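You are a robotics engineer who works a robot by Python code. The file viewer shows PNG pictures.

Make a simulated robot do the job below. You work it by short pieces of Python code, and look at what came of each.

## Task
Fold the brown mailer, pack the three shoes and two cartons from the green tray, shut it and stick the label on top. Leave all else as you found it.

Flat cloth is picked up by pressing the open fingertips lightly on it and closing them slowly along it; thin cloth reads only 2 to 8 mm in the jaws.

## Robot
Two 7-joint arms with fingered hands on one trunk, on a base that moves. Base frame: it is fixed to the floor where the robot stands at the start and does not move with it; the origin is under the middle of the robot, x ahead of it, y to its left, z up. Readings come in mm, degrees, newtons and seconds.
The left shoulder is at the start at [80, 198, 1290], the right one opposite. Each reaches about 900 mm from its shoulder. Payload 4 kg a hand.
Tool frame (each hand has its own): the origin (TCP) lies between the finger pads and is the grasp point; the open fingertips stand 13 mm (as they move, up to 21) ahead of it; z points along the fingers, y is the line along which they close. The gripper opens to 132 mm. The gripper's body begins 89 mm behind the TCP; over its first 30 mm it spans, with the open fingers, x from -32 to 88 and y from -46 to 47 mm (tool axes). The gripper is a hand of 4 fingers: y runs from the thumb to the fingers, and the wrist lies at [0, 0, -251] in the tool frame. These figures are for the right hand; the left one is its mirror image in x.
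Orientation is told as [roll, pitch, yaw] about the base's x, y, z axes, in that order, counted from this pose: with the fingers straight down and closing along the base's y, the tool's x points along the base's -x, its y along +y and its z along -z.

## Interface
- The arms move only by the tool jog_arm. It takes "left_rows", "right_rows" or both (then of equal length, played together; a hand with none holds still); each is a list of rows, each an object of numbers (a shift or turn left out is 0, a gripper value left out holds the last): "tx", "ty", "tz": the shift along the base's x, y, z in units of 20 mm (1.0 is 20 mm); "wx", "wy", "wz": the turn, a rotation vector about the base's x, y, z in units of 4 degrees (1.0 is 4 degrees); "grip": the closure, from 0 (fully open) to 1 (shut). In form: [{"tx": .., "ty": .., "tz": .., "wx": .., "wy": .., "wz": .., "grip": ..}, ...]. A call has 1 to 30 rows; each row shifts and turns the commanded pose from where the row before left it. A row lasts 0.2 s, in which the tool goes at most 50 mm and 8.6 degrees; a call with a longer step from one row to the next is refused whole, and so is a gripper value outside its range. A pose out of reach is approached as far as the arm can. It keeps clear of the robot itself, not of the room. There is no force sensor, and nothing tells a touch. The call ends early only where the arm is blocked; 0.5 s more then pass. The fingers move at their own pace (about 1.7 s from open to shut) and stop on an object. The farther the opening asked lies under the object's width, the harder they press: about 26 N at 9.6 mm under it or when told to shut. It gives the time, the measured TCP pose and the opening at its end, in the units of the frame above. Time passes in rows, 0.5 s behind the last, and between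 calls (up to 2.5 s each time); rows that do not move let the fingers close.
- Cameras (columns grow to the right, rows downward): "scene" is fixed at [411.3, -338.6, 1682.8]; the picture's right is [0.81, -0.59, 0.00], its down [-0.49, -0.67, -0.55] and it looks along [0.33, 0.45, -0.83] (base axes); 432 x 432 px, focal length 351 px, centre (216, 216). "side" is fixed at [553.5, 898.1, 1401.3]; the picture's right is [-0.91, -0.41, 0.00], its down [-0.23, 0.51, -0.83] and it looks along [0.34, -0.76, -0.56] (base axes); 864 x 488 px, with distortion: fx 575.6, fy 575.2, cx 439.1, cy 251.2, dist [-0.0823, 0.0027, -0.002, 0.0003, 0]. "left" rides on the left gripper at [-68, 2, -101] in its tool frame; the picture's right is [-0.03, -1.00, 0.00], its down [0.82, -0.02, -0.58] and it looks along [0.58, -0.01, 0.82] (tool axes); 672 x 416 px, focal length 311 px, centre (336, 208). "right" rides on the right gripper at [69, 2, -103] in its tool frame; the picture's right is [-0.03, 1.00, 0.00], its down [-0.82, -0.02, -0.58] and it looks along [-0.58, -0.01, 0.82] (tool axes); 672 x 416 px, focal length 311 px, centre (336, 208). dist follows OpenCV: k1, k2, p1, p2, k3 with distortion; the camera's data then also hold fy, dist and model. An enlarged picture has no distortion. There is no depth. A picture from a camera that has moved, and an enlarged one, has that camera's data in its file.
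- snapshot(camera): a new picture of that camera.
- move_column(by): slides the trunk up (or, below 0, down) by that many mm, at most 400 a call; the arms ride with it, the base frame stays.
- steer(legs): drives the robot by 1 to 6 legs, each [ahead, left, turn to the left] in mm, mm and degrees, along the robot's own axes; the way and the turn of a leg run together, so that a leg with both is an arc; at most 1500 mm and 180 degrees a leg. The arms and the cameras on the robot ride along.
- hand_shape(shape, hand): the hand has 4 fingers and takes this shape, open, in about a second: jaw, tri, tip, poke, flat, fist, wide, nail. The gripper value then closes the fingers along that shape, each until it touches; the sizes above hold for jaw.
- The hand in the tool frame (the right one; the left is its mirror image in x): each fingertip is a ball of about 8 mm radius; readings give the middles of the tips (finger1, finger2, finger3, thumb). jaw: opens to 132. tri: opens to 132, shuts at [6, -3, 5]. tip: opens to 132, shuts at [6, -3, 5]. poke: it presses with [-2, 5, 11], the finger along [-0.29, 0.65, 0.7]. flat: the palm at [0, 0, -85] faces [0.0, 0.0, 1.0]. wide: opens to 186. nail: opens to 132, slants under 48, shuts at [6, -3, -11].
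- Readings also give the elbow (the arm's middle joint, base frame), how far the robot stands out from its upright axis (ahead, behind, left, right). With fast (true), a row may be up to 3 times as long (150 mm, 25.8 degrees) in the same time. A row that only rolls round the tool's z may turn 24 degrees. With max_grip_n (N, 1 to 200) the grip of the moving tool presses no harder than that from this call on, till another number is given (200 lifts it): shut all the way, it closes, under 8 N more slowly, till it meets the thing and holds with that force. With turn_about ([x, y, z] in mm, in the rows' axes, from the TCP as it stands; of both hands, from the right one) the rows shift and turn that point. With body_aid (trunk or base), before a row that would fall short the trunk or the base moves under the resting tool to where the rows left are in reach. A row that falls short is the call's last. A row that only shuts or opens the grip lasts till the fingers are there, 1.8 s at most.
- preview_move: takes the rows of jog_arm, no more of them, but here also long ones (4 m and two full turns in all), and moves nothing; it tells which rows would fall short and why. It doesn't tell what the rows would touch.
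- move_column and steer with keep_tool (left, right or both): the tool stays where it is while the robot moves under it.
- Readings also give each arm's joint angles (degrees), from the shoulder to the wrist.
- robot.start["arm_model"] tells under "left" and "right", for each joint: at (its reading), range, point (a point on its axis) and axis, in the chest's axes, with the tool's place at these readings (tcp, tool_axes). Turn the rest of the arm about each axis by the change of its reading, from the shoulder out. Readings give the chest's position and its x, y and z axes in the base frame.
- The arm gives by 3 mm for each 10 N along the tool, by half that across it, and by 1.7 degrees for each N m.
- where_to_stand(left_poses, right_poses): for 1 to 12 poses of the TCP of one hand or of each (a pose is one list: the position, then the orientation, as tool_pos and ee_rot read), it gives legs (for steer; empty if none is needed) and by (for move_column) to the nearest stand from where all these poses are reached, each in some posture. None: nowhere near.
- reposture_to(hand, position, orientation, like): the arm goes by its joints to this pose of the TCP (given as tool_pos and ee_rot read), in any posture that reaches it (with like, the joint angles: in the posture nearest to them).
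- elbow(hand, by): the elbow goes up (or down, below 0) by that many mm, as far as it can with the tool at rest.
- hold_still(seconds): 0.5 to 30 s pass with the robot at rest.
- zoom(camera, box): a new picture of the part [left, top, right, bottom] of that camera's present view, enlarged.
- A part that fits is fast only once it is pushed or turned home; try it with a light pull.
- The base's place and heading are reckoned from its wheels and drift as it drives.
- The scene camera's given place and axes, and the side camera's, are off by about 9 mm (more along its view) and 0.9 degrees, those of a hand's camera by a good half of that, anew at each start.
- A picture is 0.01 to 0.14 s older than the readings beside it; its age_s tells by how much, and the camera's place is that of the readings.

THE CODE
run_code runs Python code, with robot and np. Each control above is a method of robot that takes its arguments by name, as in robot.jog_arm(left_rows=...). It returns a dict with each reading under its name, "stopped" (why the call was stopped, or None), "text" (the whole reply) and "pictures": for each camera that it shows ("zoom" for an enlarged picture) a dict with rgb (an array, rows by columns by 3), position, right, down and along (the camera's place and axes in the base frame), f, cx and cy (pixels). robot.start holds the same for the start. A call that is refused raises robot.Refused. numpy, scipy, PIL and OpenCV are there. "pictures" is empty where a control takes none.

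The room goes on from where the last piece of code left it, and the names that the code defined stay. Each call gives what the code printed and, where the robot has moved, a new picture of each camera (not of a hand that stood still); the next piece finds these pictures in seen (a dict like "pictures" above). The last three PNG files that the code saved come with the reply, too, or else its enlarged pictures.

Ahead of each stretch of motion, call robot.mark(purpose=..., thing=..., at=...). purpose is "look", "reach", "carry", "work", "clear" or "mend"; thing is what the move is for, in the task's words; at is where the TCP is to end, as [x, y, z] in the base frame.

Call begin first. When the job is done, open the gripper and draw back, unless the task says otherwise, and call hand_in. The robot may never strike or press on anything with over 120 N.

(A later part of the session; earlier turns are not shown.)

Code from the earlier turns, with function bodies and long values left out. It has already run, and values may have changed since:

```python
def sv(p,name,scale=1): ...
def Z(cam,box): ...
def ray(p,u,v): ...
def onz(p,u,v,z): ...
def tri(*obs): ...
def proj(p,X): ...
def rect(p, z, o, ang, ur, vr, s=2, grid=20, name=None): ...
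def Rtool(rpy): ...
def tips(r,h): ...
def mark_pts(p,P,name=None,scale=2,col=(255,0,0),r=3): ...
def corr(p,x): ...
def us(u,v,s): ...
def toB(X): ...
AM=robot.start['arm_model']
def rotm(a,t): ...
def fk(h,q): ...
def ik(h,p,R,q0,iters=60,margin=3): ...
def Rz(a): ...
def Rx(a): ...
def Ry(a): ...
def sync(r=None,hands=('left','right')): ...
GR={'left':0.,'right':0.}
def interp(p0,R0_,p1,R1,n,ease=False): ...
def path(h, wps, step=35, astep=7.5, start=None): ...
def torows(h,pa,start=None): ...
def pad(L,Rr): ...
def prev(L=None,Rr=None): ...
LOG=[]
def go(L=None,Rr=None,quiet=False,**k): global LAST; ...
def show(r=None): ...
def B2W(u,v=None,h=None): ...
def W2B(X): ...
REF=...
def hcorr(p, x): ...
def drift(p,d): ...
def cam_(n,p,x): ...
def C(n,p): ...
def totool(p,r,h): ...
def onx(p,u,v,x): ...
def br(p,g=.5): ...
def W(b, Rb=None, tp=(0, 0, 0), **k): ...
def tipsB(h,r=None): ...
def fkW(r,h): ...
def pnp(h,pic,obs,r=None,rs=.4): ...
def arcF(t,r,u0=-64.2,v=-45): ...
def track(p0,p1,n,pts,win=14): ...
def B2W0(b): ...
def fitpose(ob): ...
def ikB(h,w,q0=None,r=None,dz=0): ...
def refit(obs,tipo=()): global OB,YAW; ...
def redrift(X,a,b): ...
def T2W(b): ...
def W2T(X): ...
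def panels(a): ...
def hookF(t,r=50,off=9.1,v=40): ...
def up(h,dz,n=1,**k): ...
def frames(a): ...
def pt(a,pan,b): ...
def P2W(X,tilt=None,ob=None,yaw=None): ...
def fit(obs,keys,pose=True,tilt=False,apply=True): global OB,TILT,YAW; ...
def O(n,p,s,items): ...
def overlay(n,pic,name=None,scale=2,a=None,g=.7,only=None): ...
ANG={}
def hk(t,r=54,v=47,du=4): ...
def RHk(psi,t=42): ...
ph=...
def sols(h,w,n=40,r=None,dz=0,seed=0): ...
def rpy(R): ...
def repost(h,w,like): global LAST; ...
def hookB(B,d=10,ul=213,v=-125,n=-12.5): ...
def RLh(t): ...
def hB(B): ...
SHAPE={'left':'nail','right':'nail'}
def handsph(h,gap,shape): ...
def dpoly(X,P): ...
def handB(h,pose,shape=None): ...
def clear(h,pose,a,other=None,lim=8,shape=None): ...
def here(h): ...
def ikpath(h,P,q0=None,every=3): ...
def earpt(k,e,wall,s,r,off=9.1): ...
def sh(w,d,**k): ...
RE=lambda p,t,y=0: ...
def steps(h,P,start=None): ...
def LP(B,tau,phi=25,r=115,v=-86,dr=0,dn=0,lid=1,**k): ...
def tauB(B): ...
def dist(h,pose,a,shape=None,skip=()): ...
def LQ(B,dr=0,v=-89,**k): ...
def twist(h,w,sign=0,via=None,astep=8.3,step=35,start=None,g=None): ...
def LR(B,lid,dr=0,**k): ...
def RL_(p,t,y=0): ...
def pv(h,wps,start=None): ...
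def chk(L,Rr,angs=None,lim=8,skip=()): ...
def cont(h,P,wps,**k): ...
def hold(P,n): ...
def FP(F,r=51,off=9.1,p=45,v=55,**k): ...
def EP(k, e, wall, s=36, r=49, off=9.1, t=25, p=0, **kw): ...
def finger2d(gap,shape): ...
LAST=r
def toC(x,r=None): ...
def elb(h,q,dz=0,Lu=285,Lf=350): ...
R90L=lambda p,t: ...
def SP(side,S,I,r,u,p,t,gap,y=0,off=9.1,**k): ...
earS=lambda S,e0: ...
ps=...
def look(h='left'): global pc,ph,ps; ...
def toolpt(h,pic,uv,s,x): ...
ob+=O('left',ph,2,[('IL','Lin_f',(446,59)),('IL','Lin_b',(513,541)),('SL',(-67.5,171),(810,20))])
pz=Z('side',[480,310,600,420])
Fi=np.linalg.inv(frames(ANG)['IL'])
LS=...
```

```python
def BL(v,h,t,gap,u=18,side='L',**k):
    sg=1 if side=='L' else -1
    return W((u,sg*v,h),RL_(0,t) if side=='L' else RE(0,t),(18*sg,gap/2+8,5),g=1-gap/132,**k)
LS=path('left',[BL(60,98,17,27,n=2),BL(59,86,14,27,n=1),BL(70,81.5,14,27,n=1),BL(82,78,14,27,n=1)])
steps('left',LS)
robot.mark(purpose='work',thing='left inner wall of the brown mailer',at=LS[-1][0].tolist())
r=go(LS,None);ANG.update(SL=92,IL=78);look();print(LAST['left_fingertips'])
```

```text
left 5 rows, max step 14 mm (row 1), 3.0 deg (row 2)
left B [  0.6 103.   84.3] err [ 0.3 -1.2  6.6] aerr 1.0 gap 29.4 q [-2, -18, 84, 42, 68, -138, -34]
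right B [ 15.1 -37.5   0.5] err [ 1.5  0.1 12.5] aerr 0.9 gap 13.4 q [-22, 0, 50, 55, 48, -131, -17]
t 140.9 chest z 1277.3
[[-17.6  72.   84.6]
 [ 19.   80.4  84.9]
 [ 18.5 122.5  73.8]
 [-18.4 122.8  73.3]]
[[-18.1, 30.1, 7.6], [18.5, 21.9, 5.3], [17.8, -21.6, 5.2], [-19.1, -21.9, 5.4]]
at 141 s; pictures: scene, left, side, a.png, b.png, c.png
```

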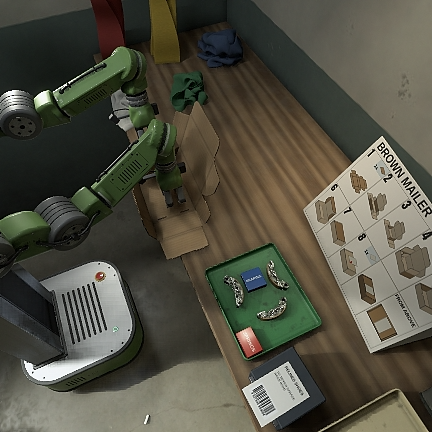

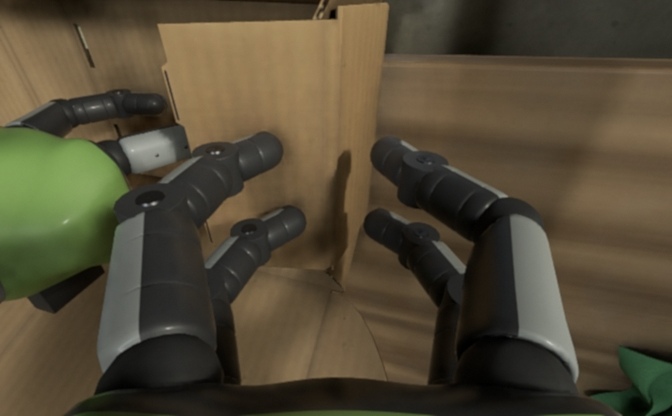

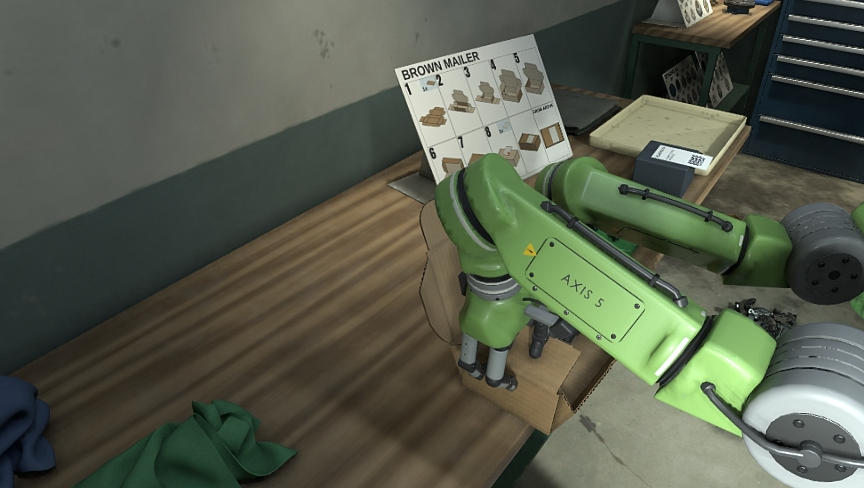

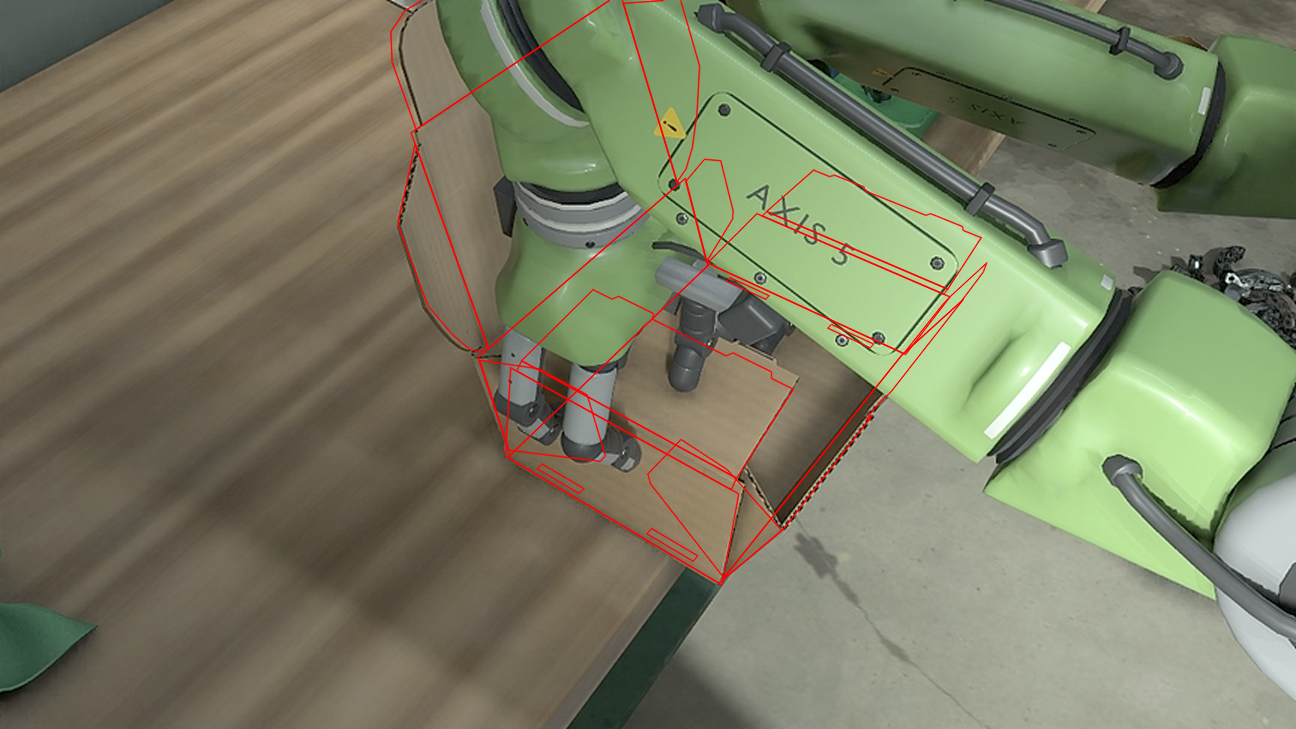

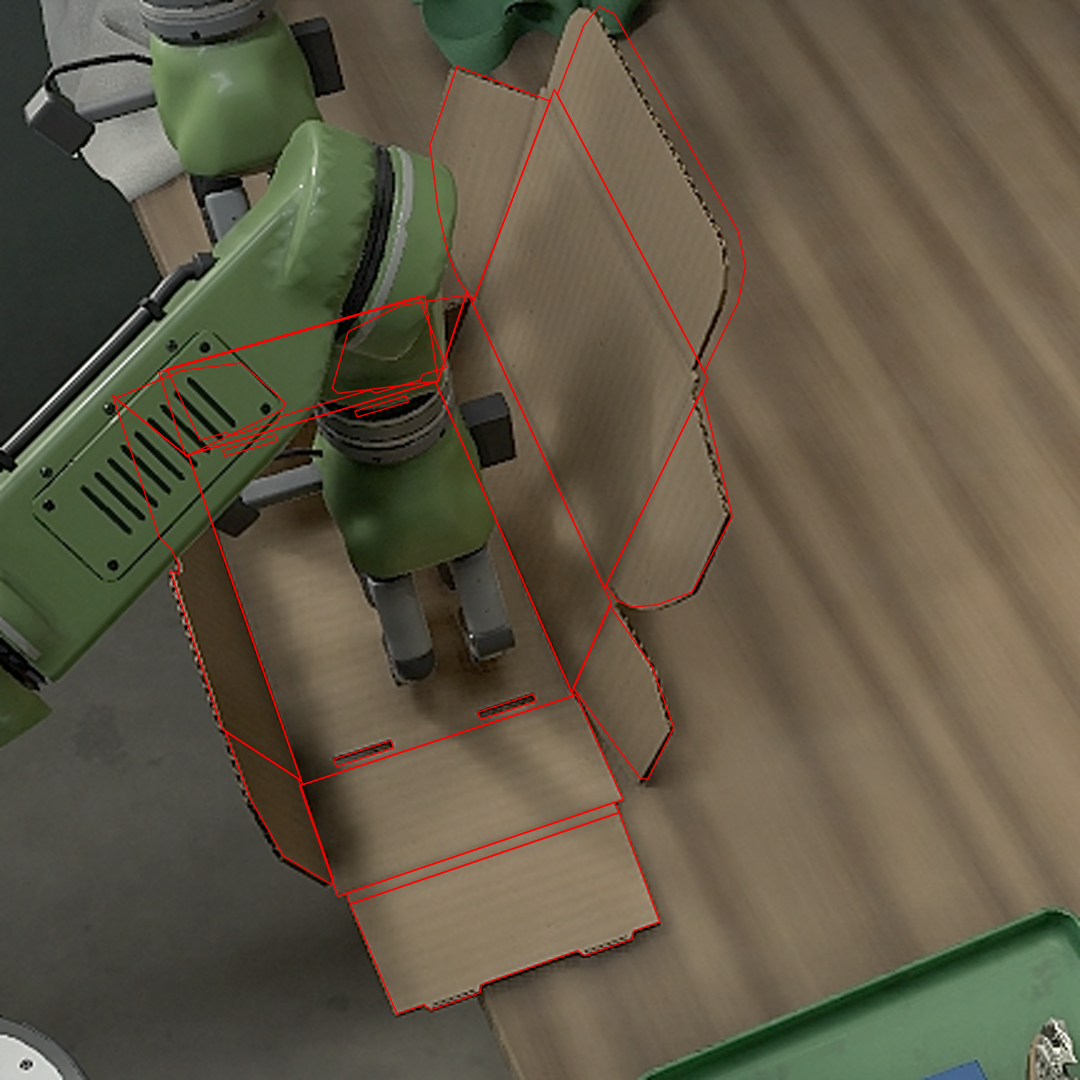

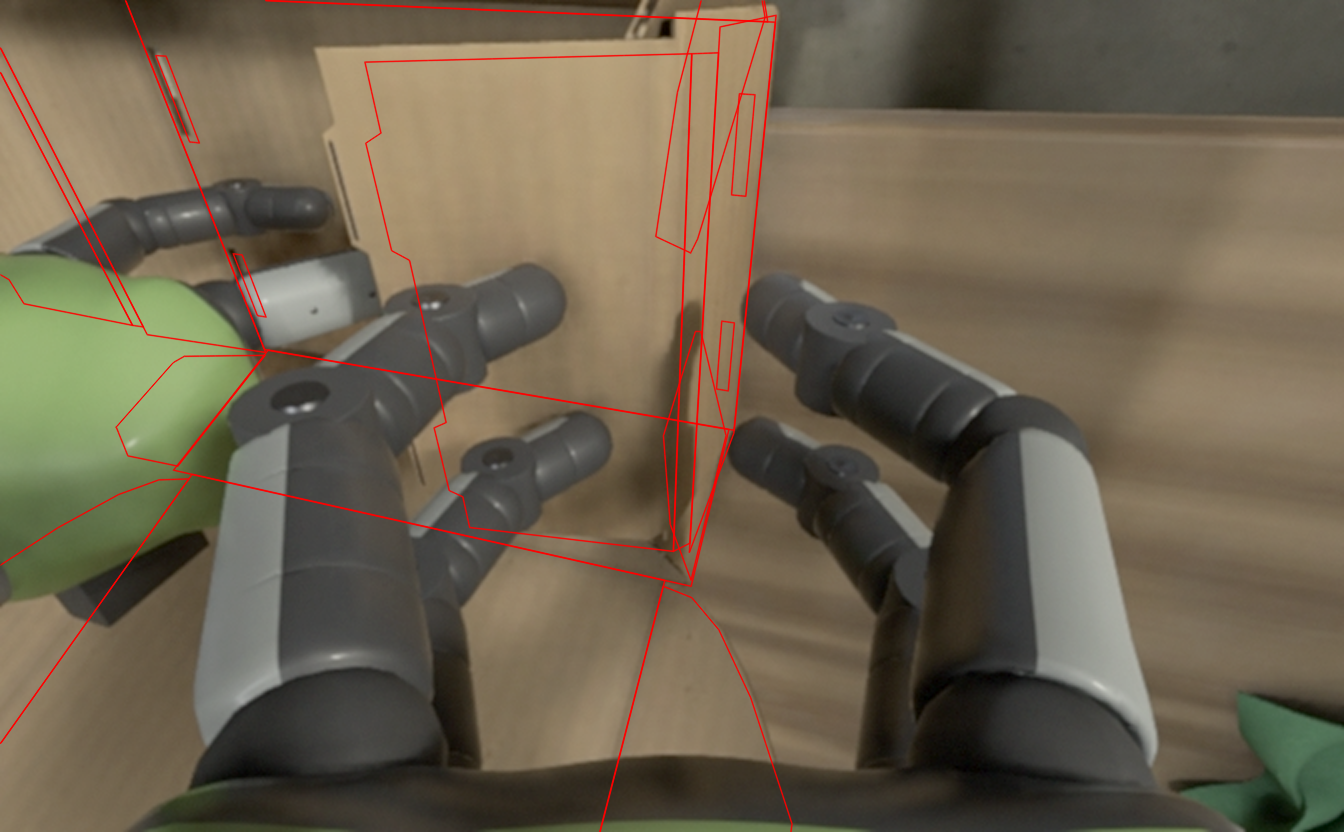

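```python
import inspect
ANG.update(SL=99,IL=65,eFL=112,eBL=112)
look('left')
print(LAST['text'])
```

```text
[[-17.6  72.   84.6]
 [ 19.   80.4  84.9]
 [ 18.5 122.5  73.8]
 [-18.4 122.8  73.3]]
time: 140.9
left_tool_pos: [704.7, 409.4, 904.1]
left_ee_rot: [14.9, 0.3, 164.4]
left_finger_gap: 29.4
left_shape: jaw
left_fingertips: [[-18.1, 30.1, 7.6], [18.5, 21.9, 5.3], [17.8, -21.6, 5.2], [-19.1, -21.9, 5.4]]
left_joint angles: [-1.9, -17.6, 84.1, 42.0, 68.5, -138.4, -33.7]
left_elbow: [430.6, 546.1, 1083.7]
right_tool_pos: [681.3, 270.1, 820.3]
right_ee_rot: [0.7, -0.5, -15.1]
right_finger_gap: 13.4
right_shape: nail
right_fingertips: [[17.8, 14.8, -11.7], [-17.6, 13.6, -11.3], [-17.6, -14.6, -10.9], [18.9, -14.5, -11.7]]
right_joint angles: [-22.4, -0.3, 49.7, 55.3, 48.1, -131.2, -16.8]
right_elbow: [382.6, 215.9, 1027.3]
left joints allow a turn about the tool's z of: [160.0, -210.0]
trunk travel left (down, up): [-690.0, 150.0]
robot x, y, heading: [197.3, 396.0, -12.1]
stands out: [557.0, 275.0, 275.0, 286.0]
chest position: [194.4, 397.4, 1277.3]
chest axes: [[0.9775, -0.2108, 0.0016], [0.2108, 0.9775, 0.0], [-0.0016, 0.0003, 1.0]]
at 141 s; pictures: a.png, b.png, c.png
```

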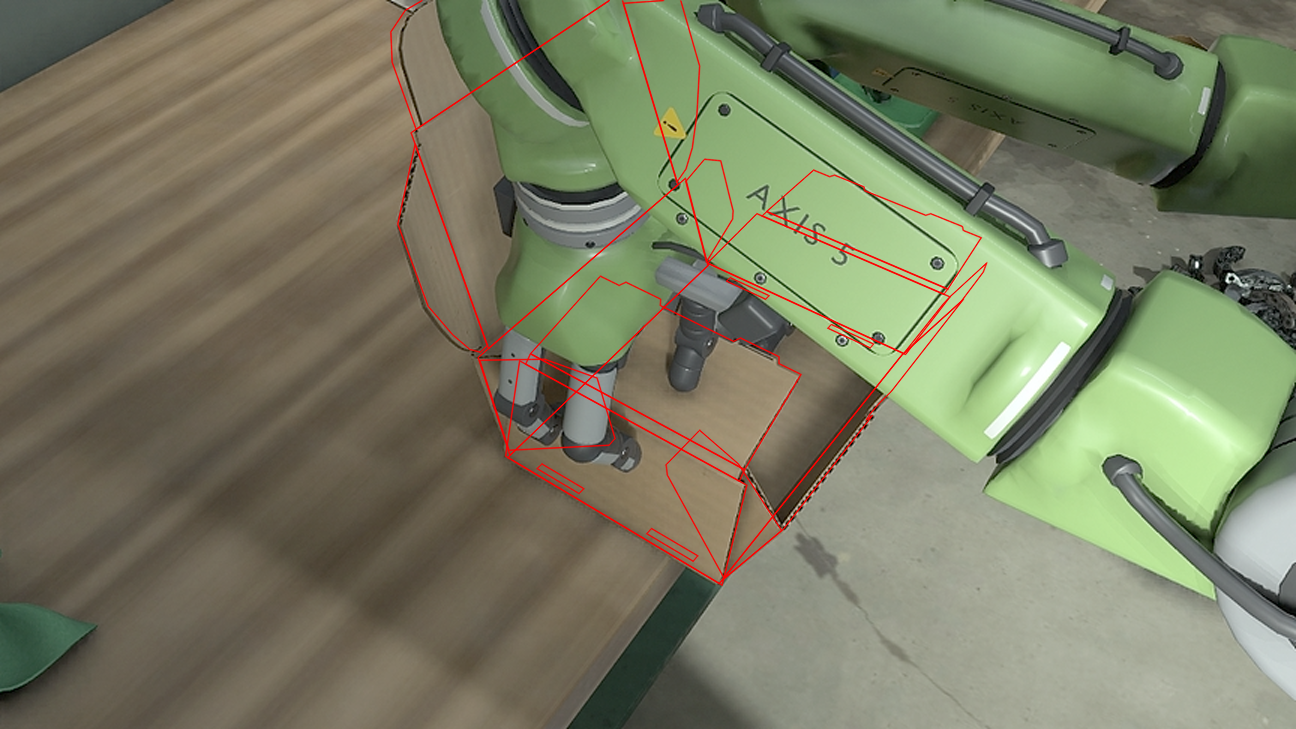

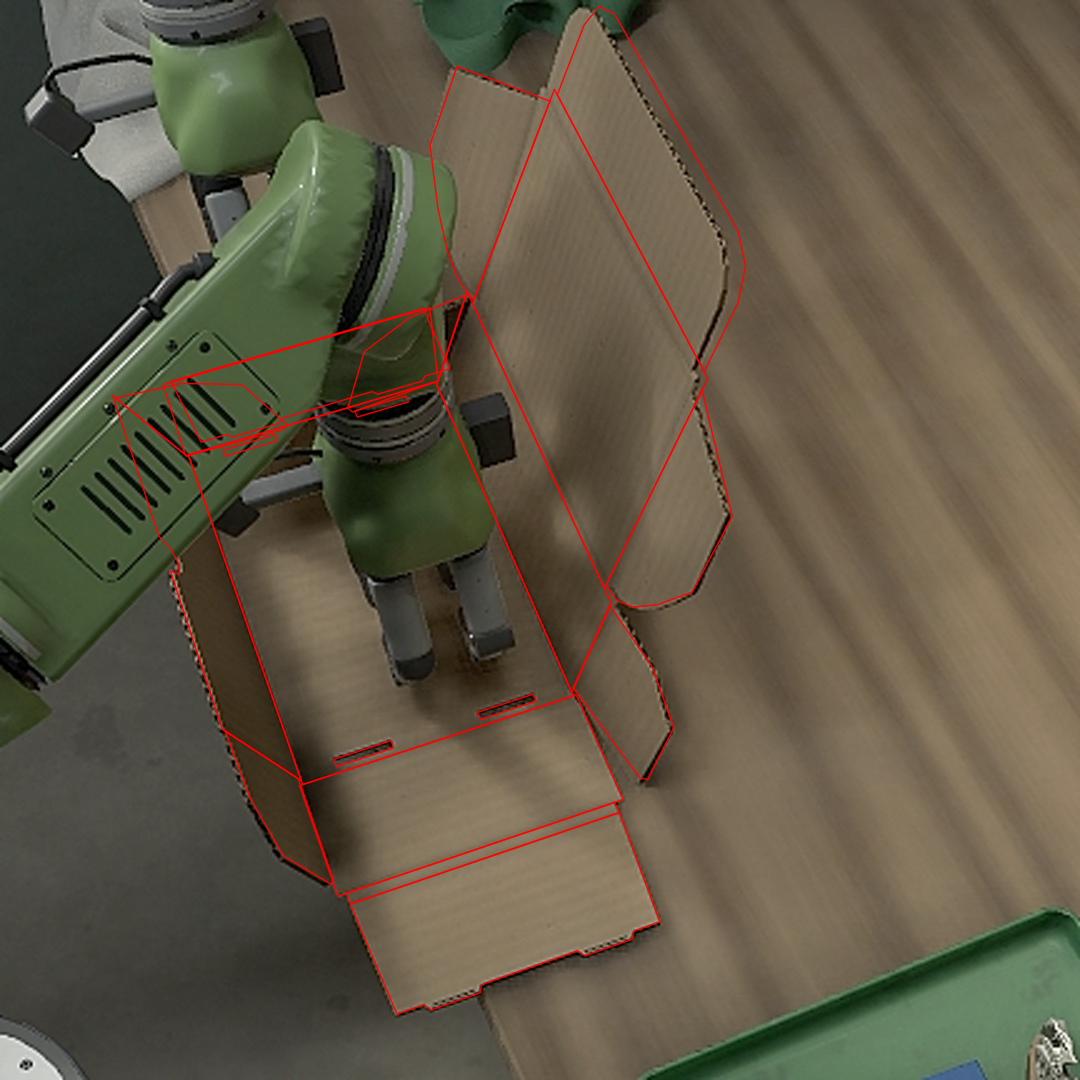

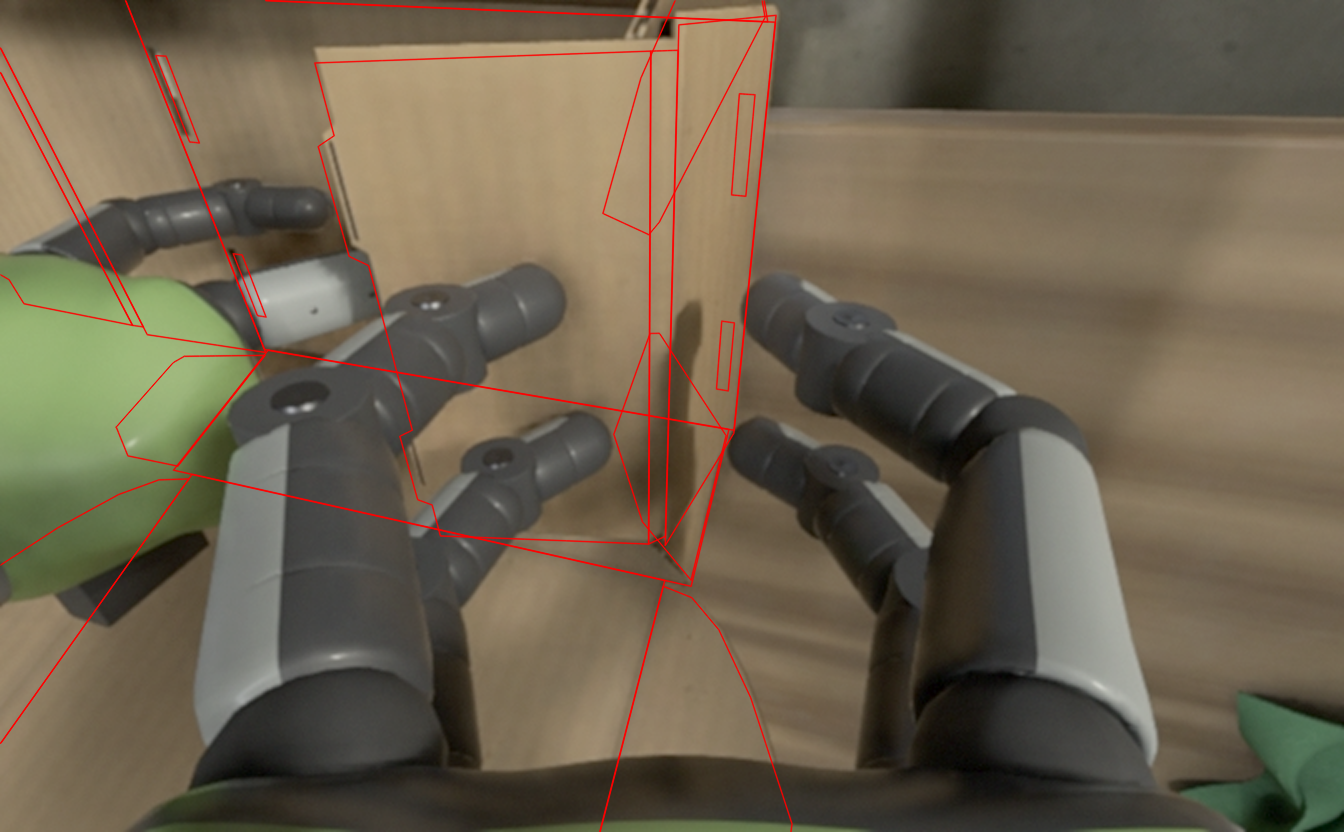

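```python
for g in (186,160,136,100,50,27,8):
    try: print(g, np.round(finger2d(g,'wide' if g>132 else 'jaw'),1).tolist())
    except Exception as e: print(g,e)
for r in LOG[-6:]:
    print(r['time'], r['left_finger_gap'], r['left_fingertips'], np.round(W2B(r['left_tool_pos']),1))
ph=robot.snapshot(camera='right')['pictures']['right'];overlay('right',ph,'c.png',2)
```

```text
186 [[101.0, 5.0], [101.0, -17.0], [69.3, -54.3], [33.0, -97.0]]
160 [[88.0, 5.0], [88.0, -17.0], [64.7, -50.9], [33.0, -97.0]]
136 [[76.0, 5.0], [76.0, -17.0], [59.5, -47.7], [33.0, -97.0]]
100 [[58.0, 5.0], [58.0, -17.0], [62.9, -49.6], [33.0, -97.0]]
50 [[33.0, 5.0], [39.2, -15.2], [53.6, -44.9], [33.0, -97.0]]
27 [[21.5, 5.0], [30.6, -14.3], [47.3, -42.8], [33.0, -97.0]]
8 [[12.0, 5.0], [23.5, -13.6], [41.1, -41.6], [33.0, -97.0]]
131.7 3.8 [[-18.2, 10.0, 5.4], [17.8, 10.0, 5.6], [18.3, -10.2, 5.0], [-18.8, -10.3, 5.3]] [-67.5 172.3 -32.9]
133.6 80.9 [[-18.1, 46.2, 5.9], [18.2, 53.7, 4.4], [17.6, -46.8, 5.8], [-19.3, -47.8, 5.0]] [-78.9 213.2  53.8]
136.9 16.1 [[-18.2, 5.3, 0.5], [18.3, 6.7, -0.4], [17.7, -7.0, -0.9], [-18.4, -8.0, 0.6]] [  0.2  94.2 101.9]
138.2 28.8 [[-17.6, 22.2, 5.2], [17.3, 24.5, 4.7], [17.8, -21.6, 5.2], [-19.1, -21.9, 5.4]] [ 0.1 82.2 94.6]
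139.3 27.6 [[-17.6, 22.2, 5.2], [17.4, 21.7, 5.1], [17.8, -21.6, 5.2], [-19.1, -21.9, 5.4]] [  0.7 105.3  85. ]
140.9 29.4 [[-18.1, 30.1, 7.6], [18.5, 21.9, 5.3], [17.8, -21.6, 5.2], [-19.1, -21.9, 5.4]] [  0.6 103.   84.3]
at 141 s; pictures: c.png
```

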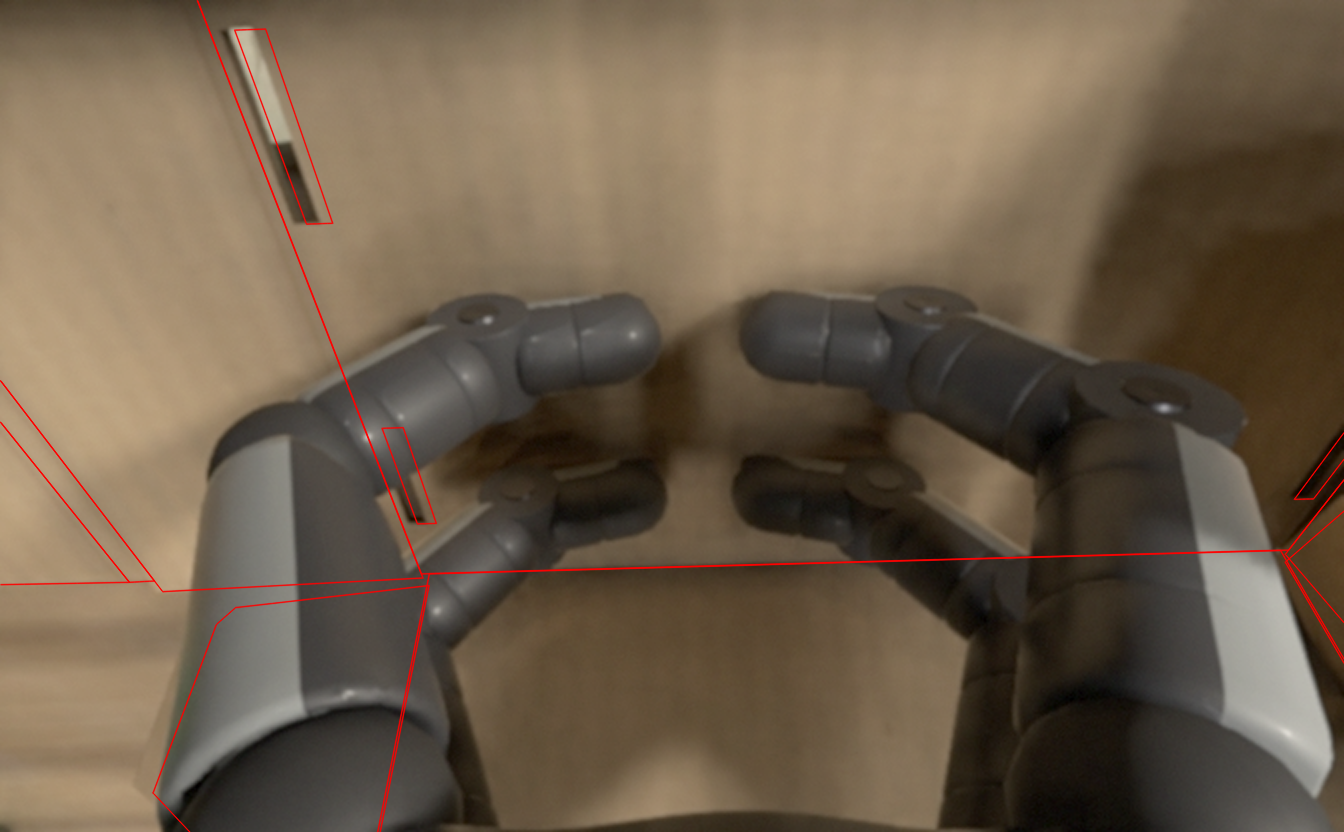

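```python
t1=Z('scene',[205,215,365,375]);sv(br(t1,.7),'a.png',2.4)
t2=robot.snapshot(camera='side')['pictures']['side'];sv(br(t2,.7),'b.png',1.5)
print({k:(v['rgb'].shape, round(v['f']),round(v['cx']),round(v['cy'])) for k,v in REF.items()})
sv(br(REF['tray_sd'],.7),'c.png',1.5)
print(AM['right']['range'])
```

```text
{'tray_sc': ((432, 432, 3), 1165, 53, -63), 'tray_sd': ((486, 864, 3), 2750, -371, 418), 'lab_sc': ((432, 432, 3), 1377, -35, -416), 'lab_sd': ((486, 864, 3), 3390, -983, 760), 'shoeA_sc': ((432, 432, 3), 2104, 24, -234), 'shoeB_sc': ((432, 432, 3), 2104, -72, -456)}
[[-107.0, 107.0], [-66.0, 124.0], [-26.0, 95.0], [2.0, 147.0], [-164.0, 164.0], [-164.0, 164.0], [-172.0, 172.0]]
at 141 s; pictures: a.png, b.png, c.png
```

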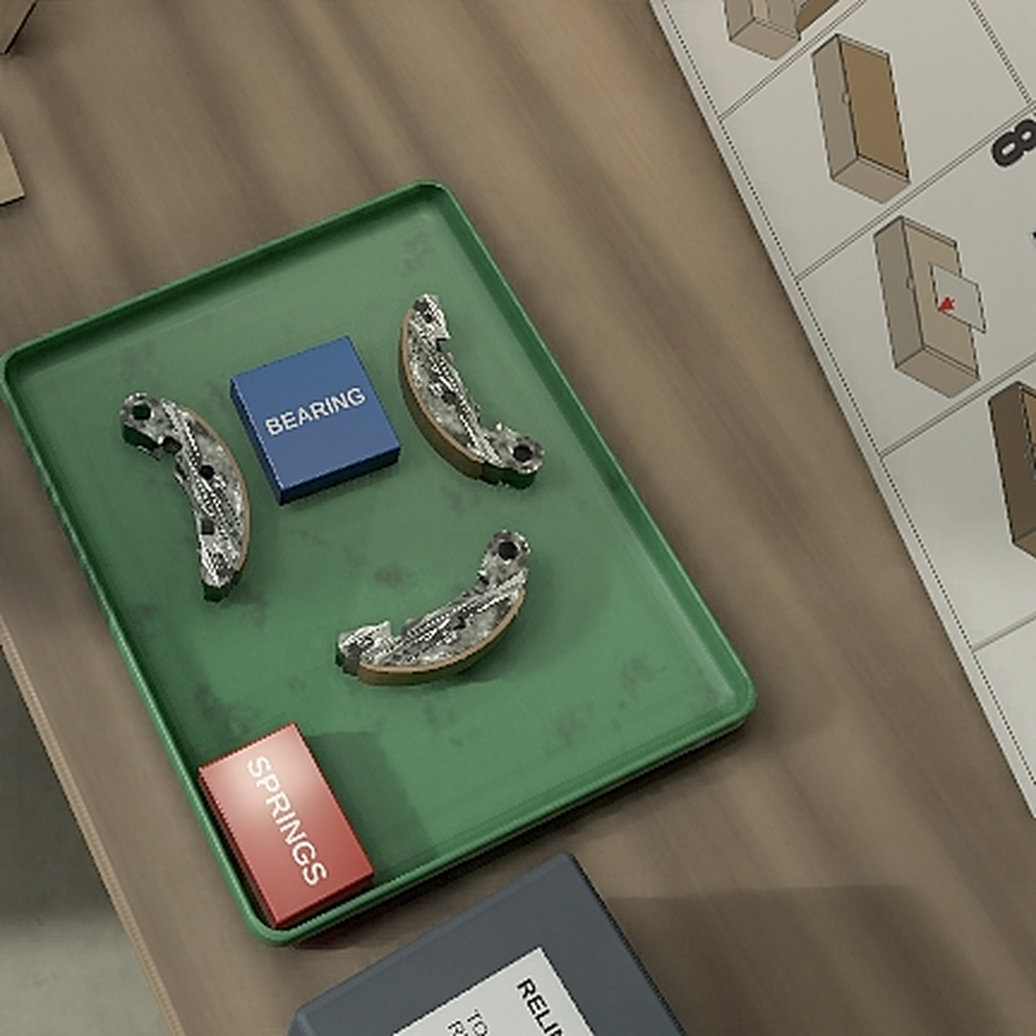

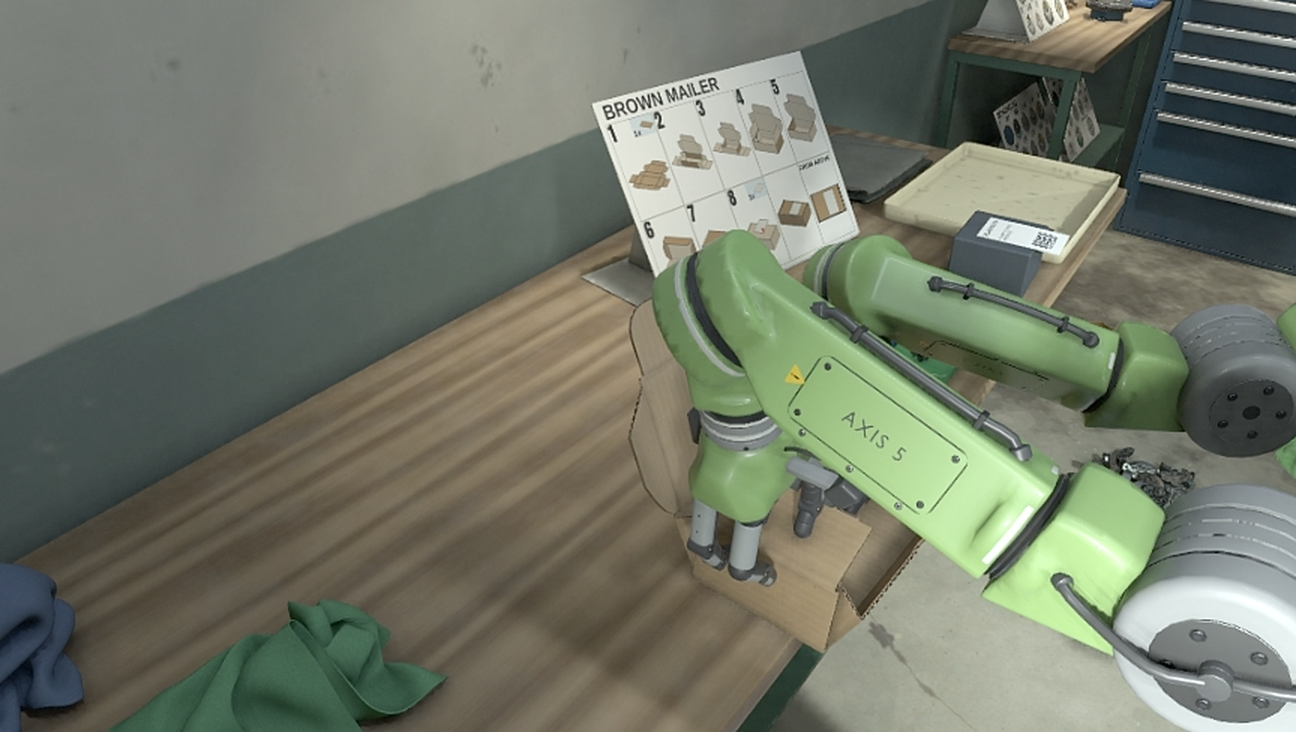

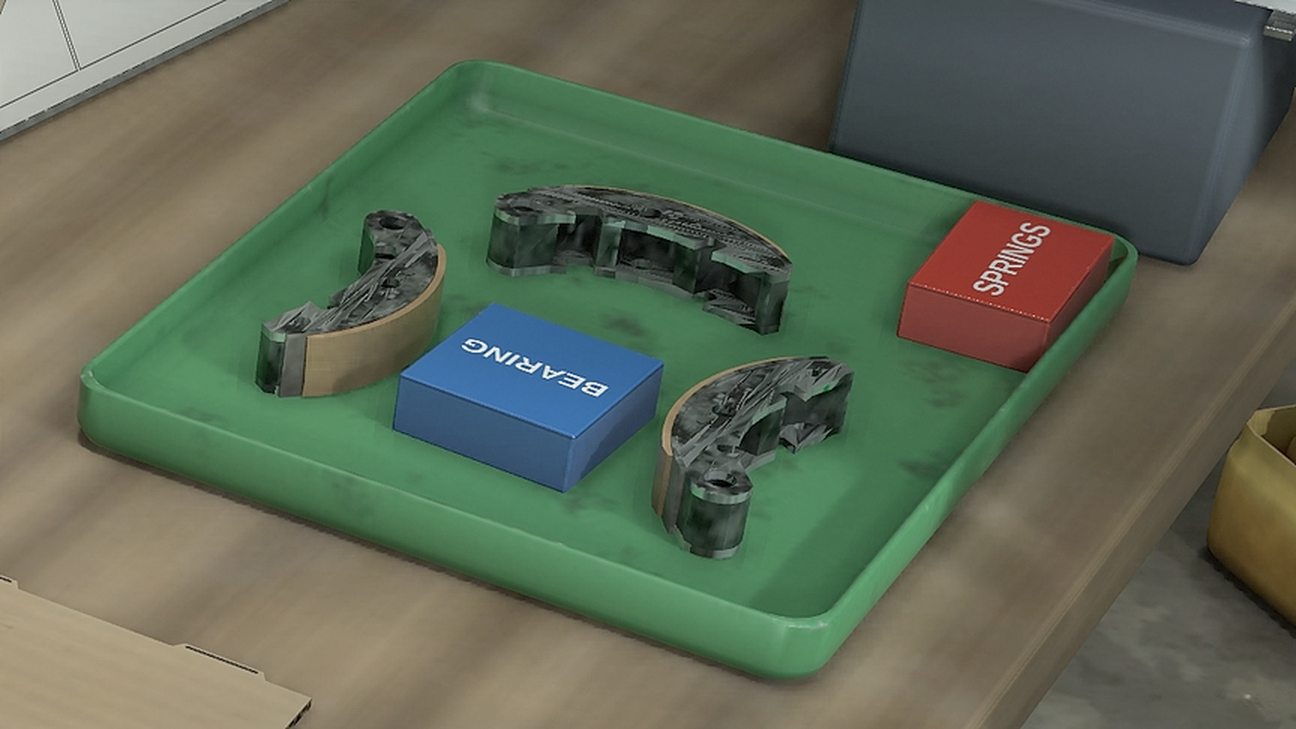

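```python
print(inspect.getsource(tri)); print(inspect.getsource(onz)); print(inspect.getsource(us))
cs=C('scene',t1);cd=C('side',REF['tray_sd']);s1=1036/432
pts={'blue top NL':((232,378),(574,437)),'blue top FL':((348,337),(400,375)),'blue top FR':((399,447),(493,304)),'blue top NR':((279,491),(663,363)),
'red top NL':((199,768),(1049,324)),'red top FL':((295,724),(908,283)),'red top FR':((372,874),(978,201)),'red top NR':((275,925),(1114,237)),
'shoeN hole':((141,412),(722,482)),'shoeF hole':((523,453),(392,222)),'shoeR hole':((508,549),(521,209)),
'rim NL':((3,360),(818,624)),'rim FL':((438,183),(84,378)),'rim FR':((752,708),(462,62))}
TP={}
for k,(a,b) in pts.items():
    o=tri([(cs,us(*a,s1)),(cd,us(*b,1.5))])
    X=o[0] if isinstance(o,tuple) else o
    TP[k]=X;print(k,np.round(W2T(X),1),np.round(o[1],1) if isinstance(o,tuple) else '')
```

```text
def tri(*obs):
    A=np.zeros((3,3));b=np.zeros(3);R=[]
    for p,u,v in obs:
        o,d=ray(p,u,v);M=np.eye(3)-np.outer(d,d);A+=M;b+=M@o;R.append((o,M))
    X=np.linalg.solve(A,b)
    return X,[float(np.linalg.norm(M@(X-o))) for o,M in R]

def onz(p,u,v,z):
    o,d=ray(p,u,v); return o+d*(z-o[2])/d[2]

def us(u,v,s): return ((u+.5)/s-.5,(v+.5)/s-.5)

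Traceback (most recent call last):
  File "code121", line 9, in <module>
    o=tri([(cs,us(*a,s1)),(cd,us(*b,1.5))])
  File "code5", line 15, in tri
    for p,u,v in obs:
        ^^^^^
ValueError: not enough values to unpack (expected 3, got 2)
at 141 s; pictures: none, as the robot has not moved
```

```python
TP={}
for k,(a,b) in pts.items():
    X,e=tri((cs,*us(*a,s1)),(cd,*us(*b,1.5)))
    TP[k]=X;print(k,np.round(W2T(X),1),np.round(e,1),'B',np.round(W2B(X),0))
```

```text
blue top NL [ 125.  -362.6   20.9] [0.1 0.1] B [ 105. -355.   21.]
blue top FL [ 175.9 -365.8   20.4] [0.1 0.1] B [ 156. -356.   20.]
blue top FR [ 172.  -416.1   20.6] [0.4 0.4] B [ 155. -406.   21.]
blue top NR [ 121.  -412.7   20.8] [0.7 0.7] B [ 104. -405.   21.]
red top NL [  45.5 -495.3   20.8] [0. 0.] B [  32. -492.   21.]
red top FL [  84.7 -495.5   20.5] [0.1 0.1] B [  72. -490.   21.]
red top FR [  85.5 -553.9   20.9] [0.3 0.3] B [  75. -548.   21.]
red top NR [  46.7 -554.9   21.1] [0.6 0.6] B [  36. -551.   21.]
shoeN hole [  84.8 -361.4   22.6] [0.3 0.3] B [  65. -356.   23.]
shoeF hole [ 214.1 -439.2   22.9] [0.1 0.1] B [ 198. -427.   23.]
shoeR hole [ 189.  -470.4   21.7] [0.2 0.2] B [ 175. -460.   22.]
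rim NL [  42.9 -317.    20. ] [1.4 1.4] B [  21. -314.   20.]
rim FL [ 244.8 -317.6   18.2] [0.2 0.2] B [ 223. -305.   18.]
rim FR [ 245.  -558.6   15.7] [2.5 2.5] B [ 235. -545.   16.]
at 141 s; pictures: none, as the robot has not moved
```

```python
def finger2d(gap,shape):
    s=np.clip((60-gap)/12,0,1) if shape=='nail' else 0
    by=gap/2+8;ball=np.array([by,5-16*s]);sj=np.clip((100-gap)/96,0,1);dj=np.array([by+12*sj,-17+3.5*sj]);dip=dj*(1-s)+s*np.array([by+20,-19]);m=np.array([33.,-97]);L1,L2=56,33
    if shape=='wide': dz=WZ(gap)-5;ball[1]+=dz;dip[1]+=dz
    d=np.linalg.norm(dip-m);e=(dip-m)/d;a=min((L1**2-L2**2+d*d)/(2*d),L1);hh=np.sqrt(max(L1**2-a*a,0));pip=m+a*e+hh*np.array([e[1],-e[0]])
    return ball,dip,pip,m
WZ=lambda gap:-13
RS=lambda e: Rx(90-e)@Rz(-90)
def SQ(v,h,e,u=0,**k): return W((u,v,h),RS(e),(0,0,-13),**k)
w0=SQ(-195,48,22)
for w in (w0,SQ(-150,36,22),SQ(-75,45,22),SQ(-92,34,22)):
    q,e=ikB('right',w);print(q.round(),e,elb('right',(w['p'],w['R'])))
P=path('right',[dict(p=B2W((12,-40,45)),n=2)])
P+=twist('right',w0,via=B2W((0,-125,108)),start=P[-1][:2],g=P[-1][2])
steps('right',P);print(ikpath('right',P));chk(None,P,lim=14);prev(None,P)
print(clear('right',(w0['p'],w0['R'],0),ANG,None,20,'wide'))
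```

```text
[  27.   -6.   67.   16.  113. -136.   29.] 0.026636098457515526 [199, -260, -261]
[  22.  -10.   65.   23.  109. -128.   27.] 0.0049176254260946736 [190, -242, -268]
[  12.  -16.   66.   31.  105. -116.   27.] 0.020254429264278017 [175, -218, -276]
[  14.  -14.   64.   29.  106. -118.   26.] 0.015052742204901073 [180, -223, -274]
right 16 rows, max step 29 mm (row 1), 8.1 deg (row 15)
[(0, [-23, -1, 53, 54, 51, -135, -14], 0.0), (3, [-14, -11, 69, 55, 66, -143, 0], 0.0), (6, [-1, -19, 79, 54, 80, -141, 10], 0.0), (9, [11, -23, 82, 47, 93, -138, 19], 0.0), (12, [21, -19, 79, 35, 104, -136, 25], 0.0), (15, [27, -6, 66, 18, 113, -136, 30], 0.0)]
0 ['R IL:prox+o 12']
1 ['R IL:pip+o 5']
every row is in reach
right fingertips at the last pose, as now bent (base frame): [[641.0, 125.0, 882.0], [636.0, 113.0, 848.0], [610.0, 120.0, 848.0], [613.0, 133.0, 883.0]]
[]
at 141 s; pictures: scene, side
```

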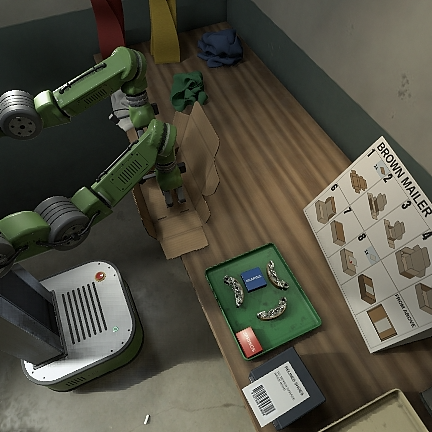

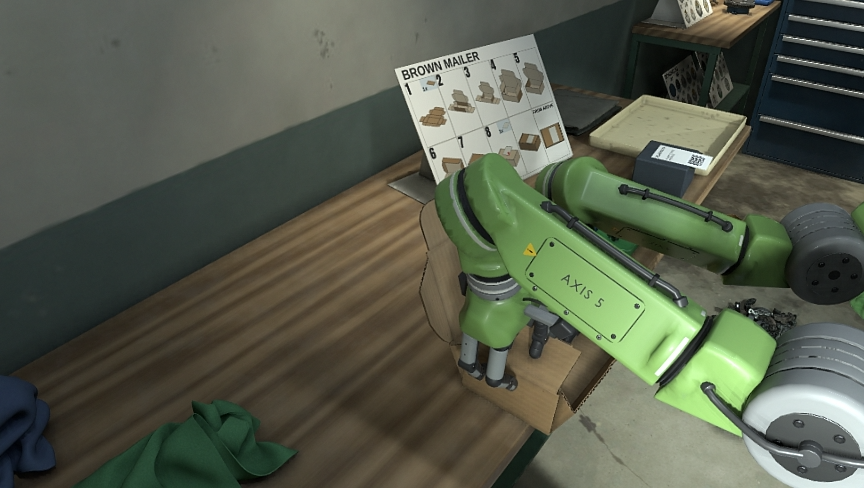

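```python
w0=SQ(-190,42,22)
P=path('right',[dict(p=B2W((13,-47,14)),n=1)])
P+=twist('right',w0,via=B2W((4,-125,62)),start=P[-1][:2],g=P[-1][2])
ok=steps('right',P);chk(None,P,lim=12);print([elb('right',p) for p in P[::4]])
assert ok and not any(clear('right',p,ANG,here('left'),4) for p in P[1:])
robot.mark(purpose='reach',thing='right ears of the mailer',at=w0['p'].tolist())
r=go(None,P)
if not r['stopped']:
    r=robot.hand_shape(shape='wide',hand='right');LAST=r;SHAPE['right']='wide';GR['right']=0
    print(r['right_fingertips'],r['right_finger_gap'],tipsB('right'),tipsB('left'))
look('right')
```

```text
right 15 rows, max step 28 mm (row 0), 8.1 deg (row 14)
14 ['R IR:ball-o 11']
[[220, -142, -251], [197, -188, -269], [183, -218, -273], [186, -243, -270]]
left B [  0.6 103.8  83.7] err [ 0.5 -0.4  6. ] aerr 0.5 gap 27.0 q [-2, -18, 84, 42, 68, -138, -34]
right B [  -1.2 -180.2   34.4] err [-1.8 -1.9 -2.8] aerr 0.2 gap 13.0 q [28, -7, 65, 20, 113, -136, 30]
t 144.6 chest z 1277.3
[[17.8, 100.9, -11.6], [-18.3, 102.0, -12.5], [-18.8, -100.5, -10.9], [18.1, -100.7, -13.1]] 185.6 [[  99.7 -184.5   55. ]
 [ 100.7 -198.9   21.9]
 [-101.7 -197.3   21. ]
 [-101.9 -185.5   56. ]] [[-17.1  80.7  85.1]
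 [ 18.9  80.4  84.4]
 [ 18.4 123.1  73. ]
 [-18.5 123.4  72.8]]
[[  99.7 -184.5   55. ]
 [ 100.7 -198.9   21.9]
 [-101.7 -197.3   21. ]
 [-101.9 -185.5   56. ]]
at 146 s; pictures: scene, right, side, a.png, b.png, c.png
```

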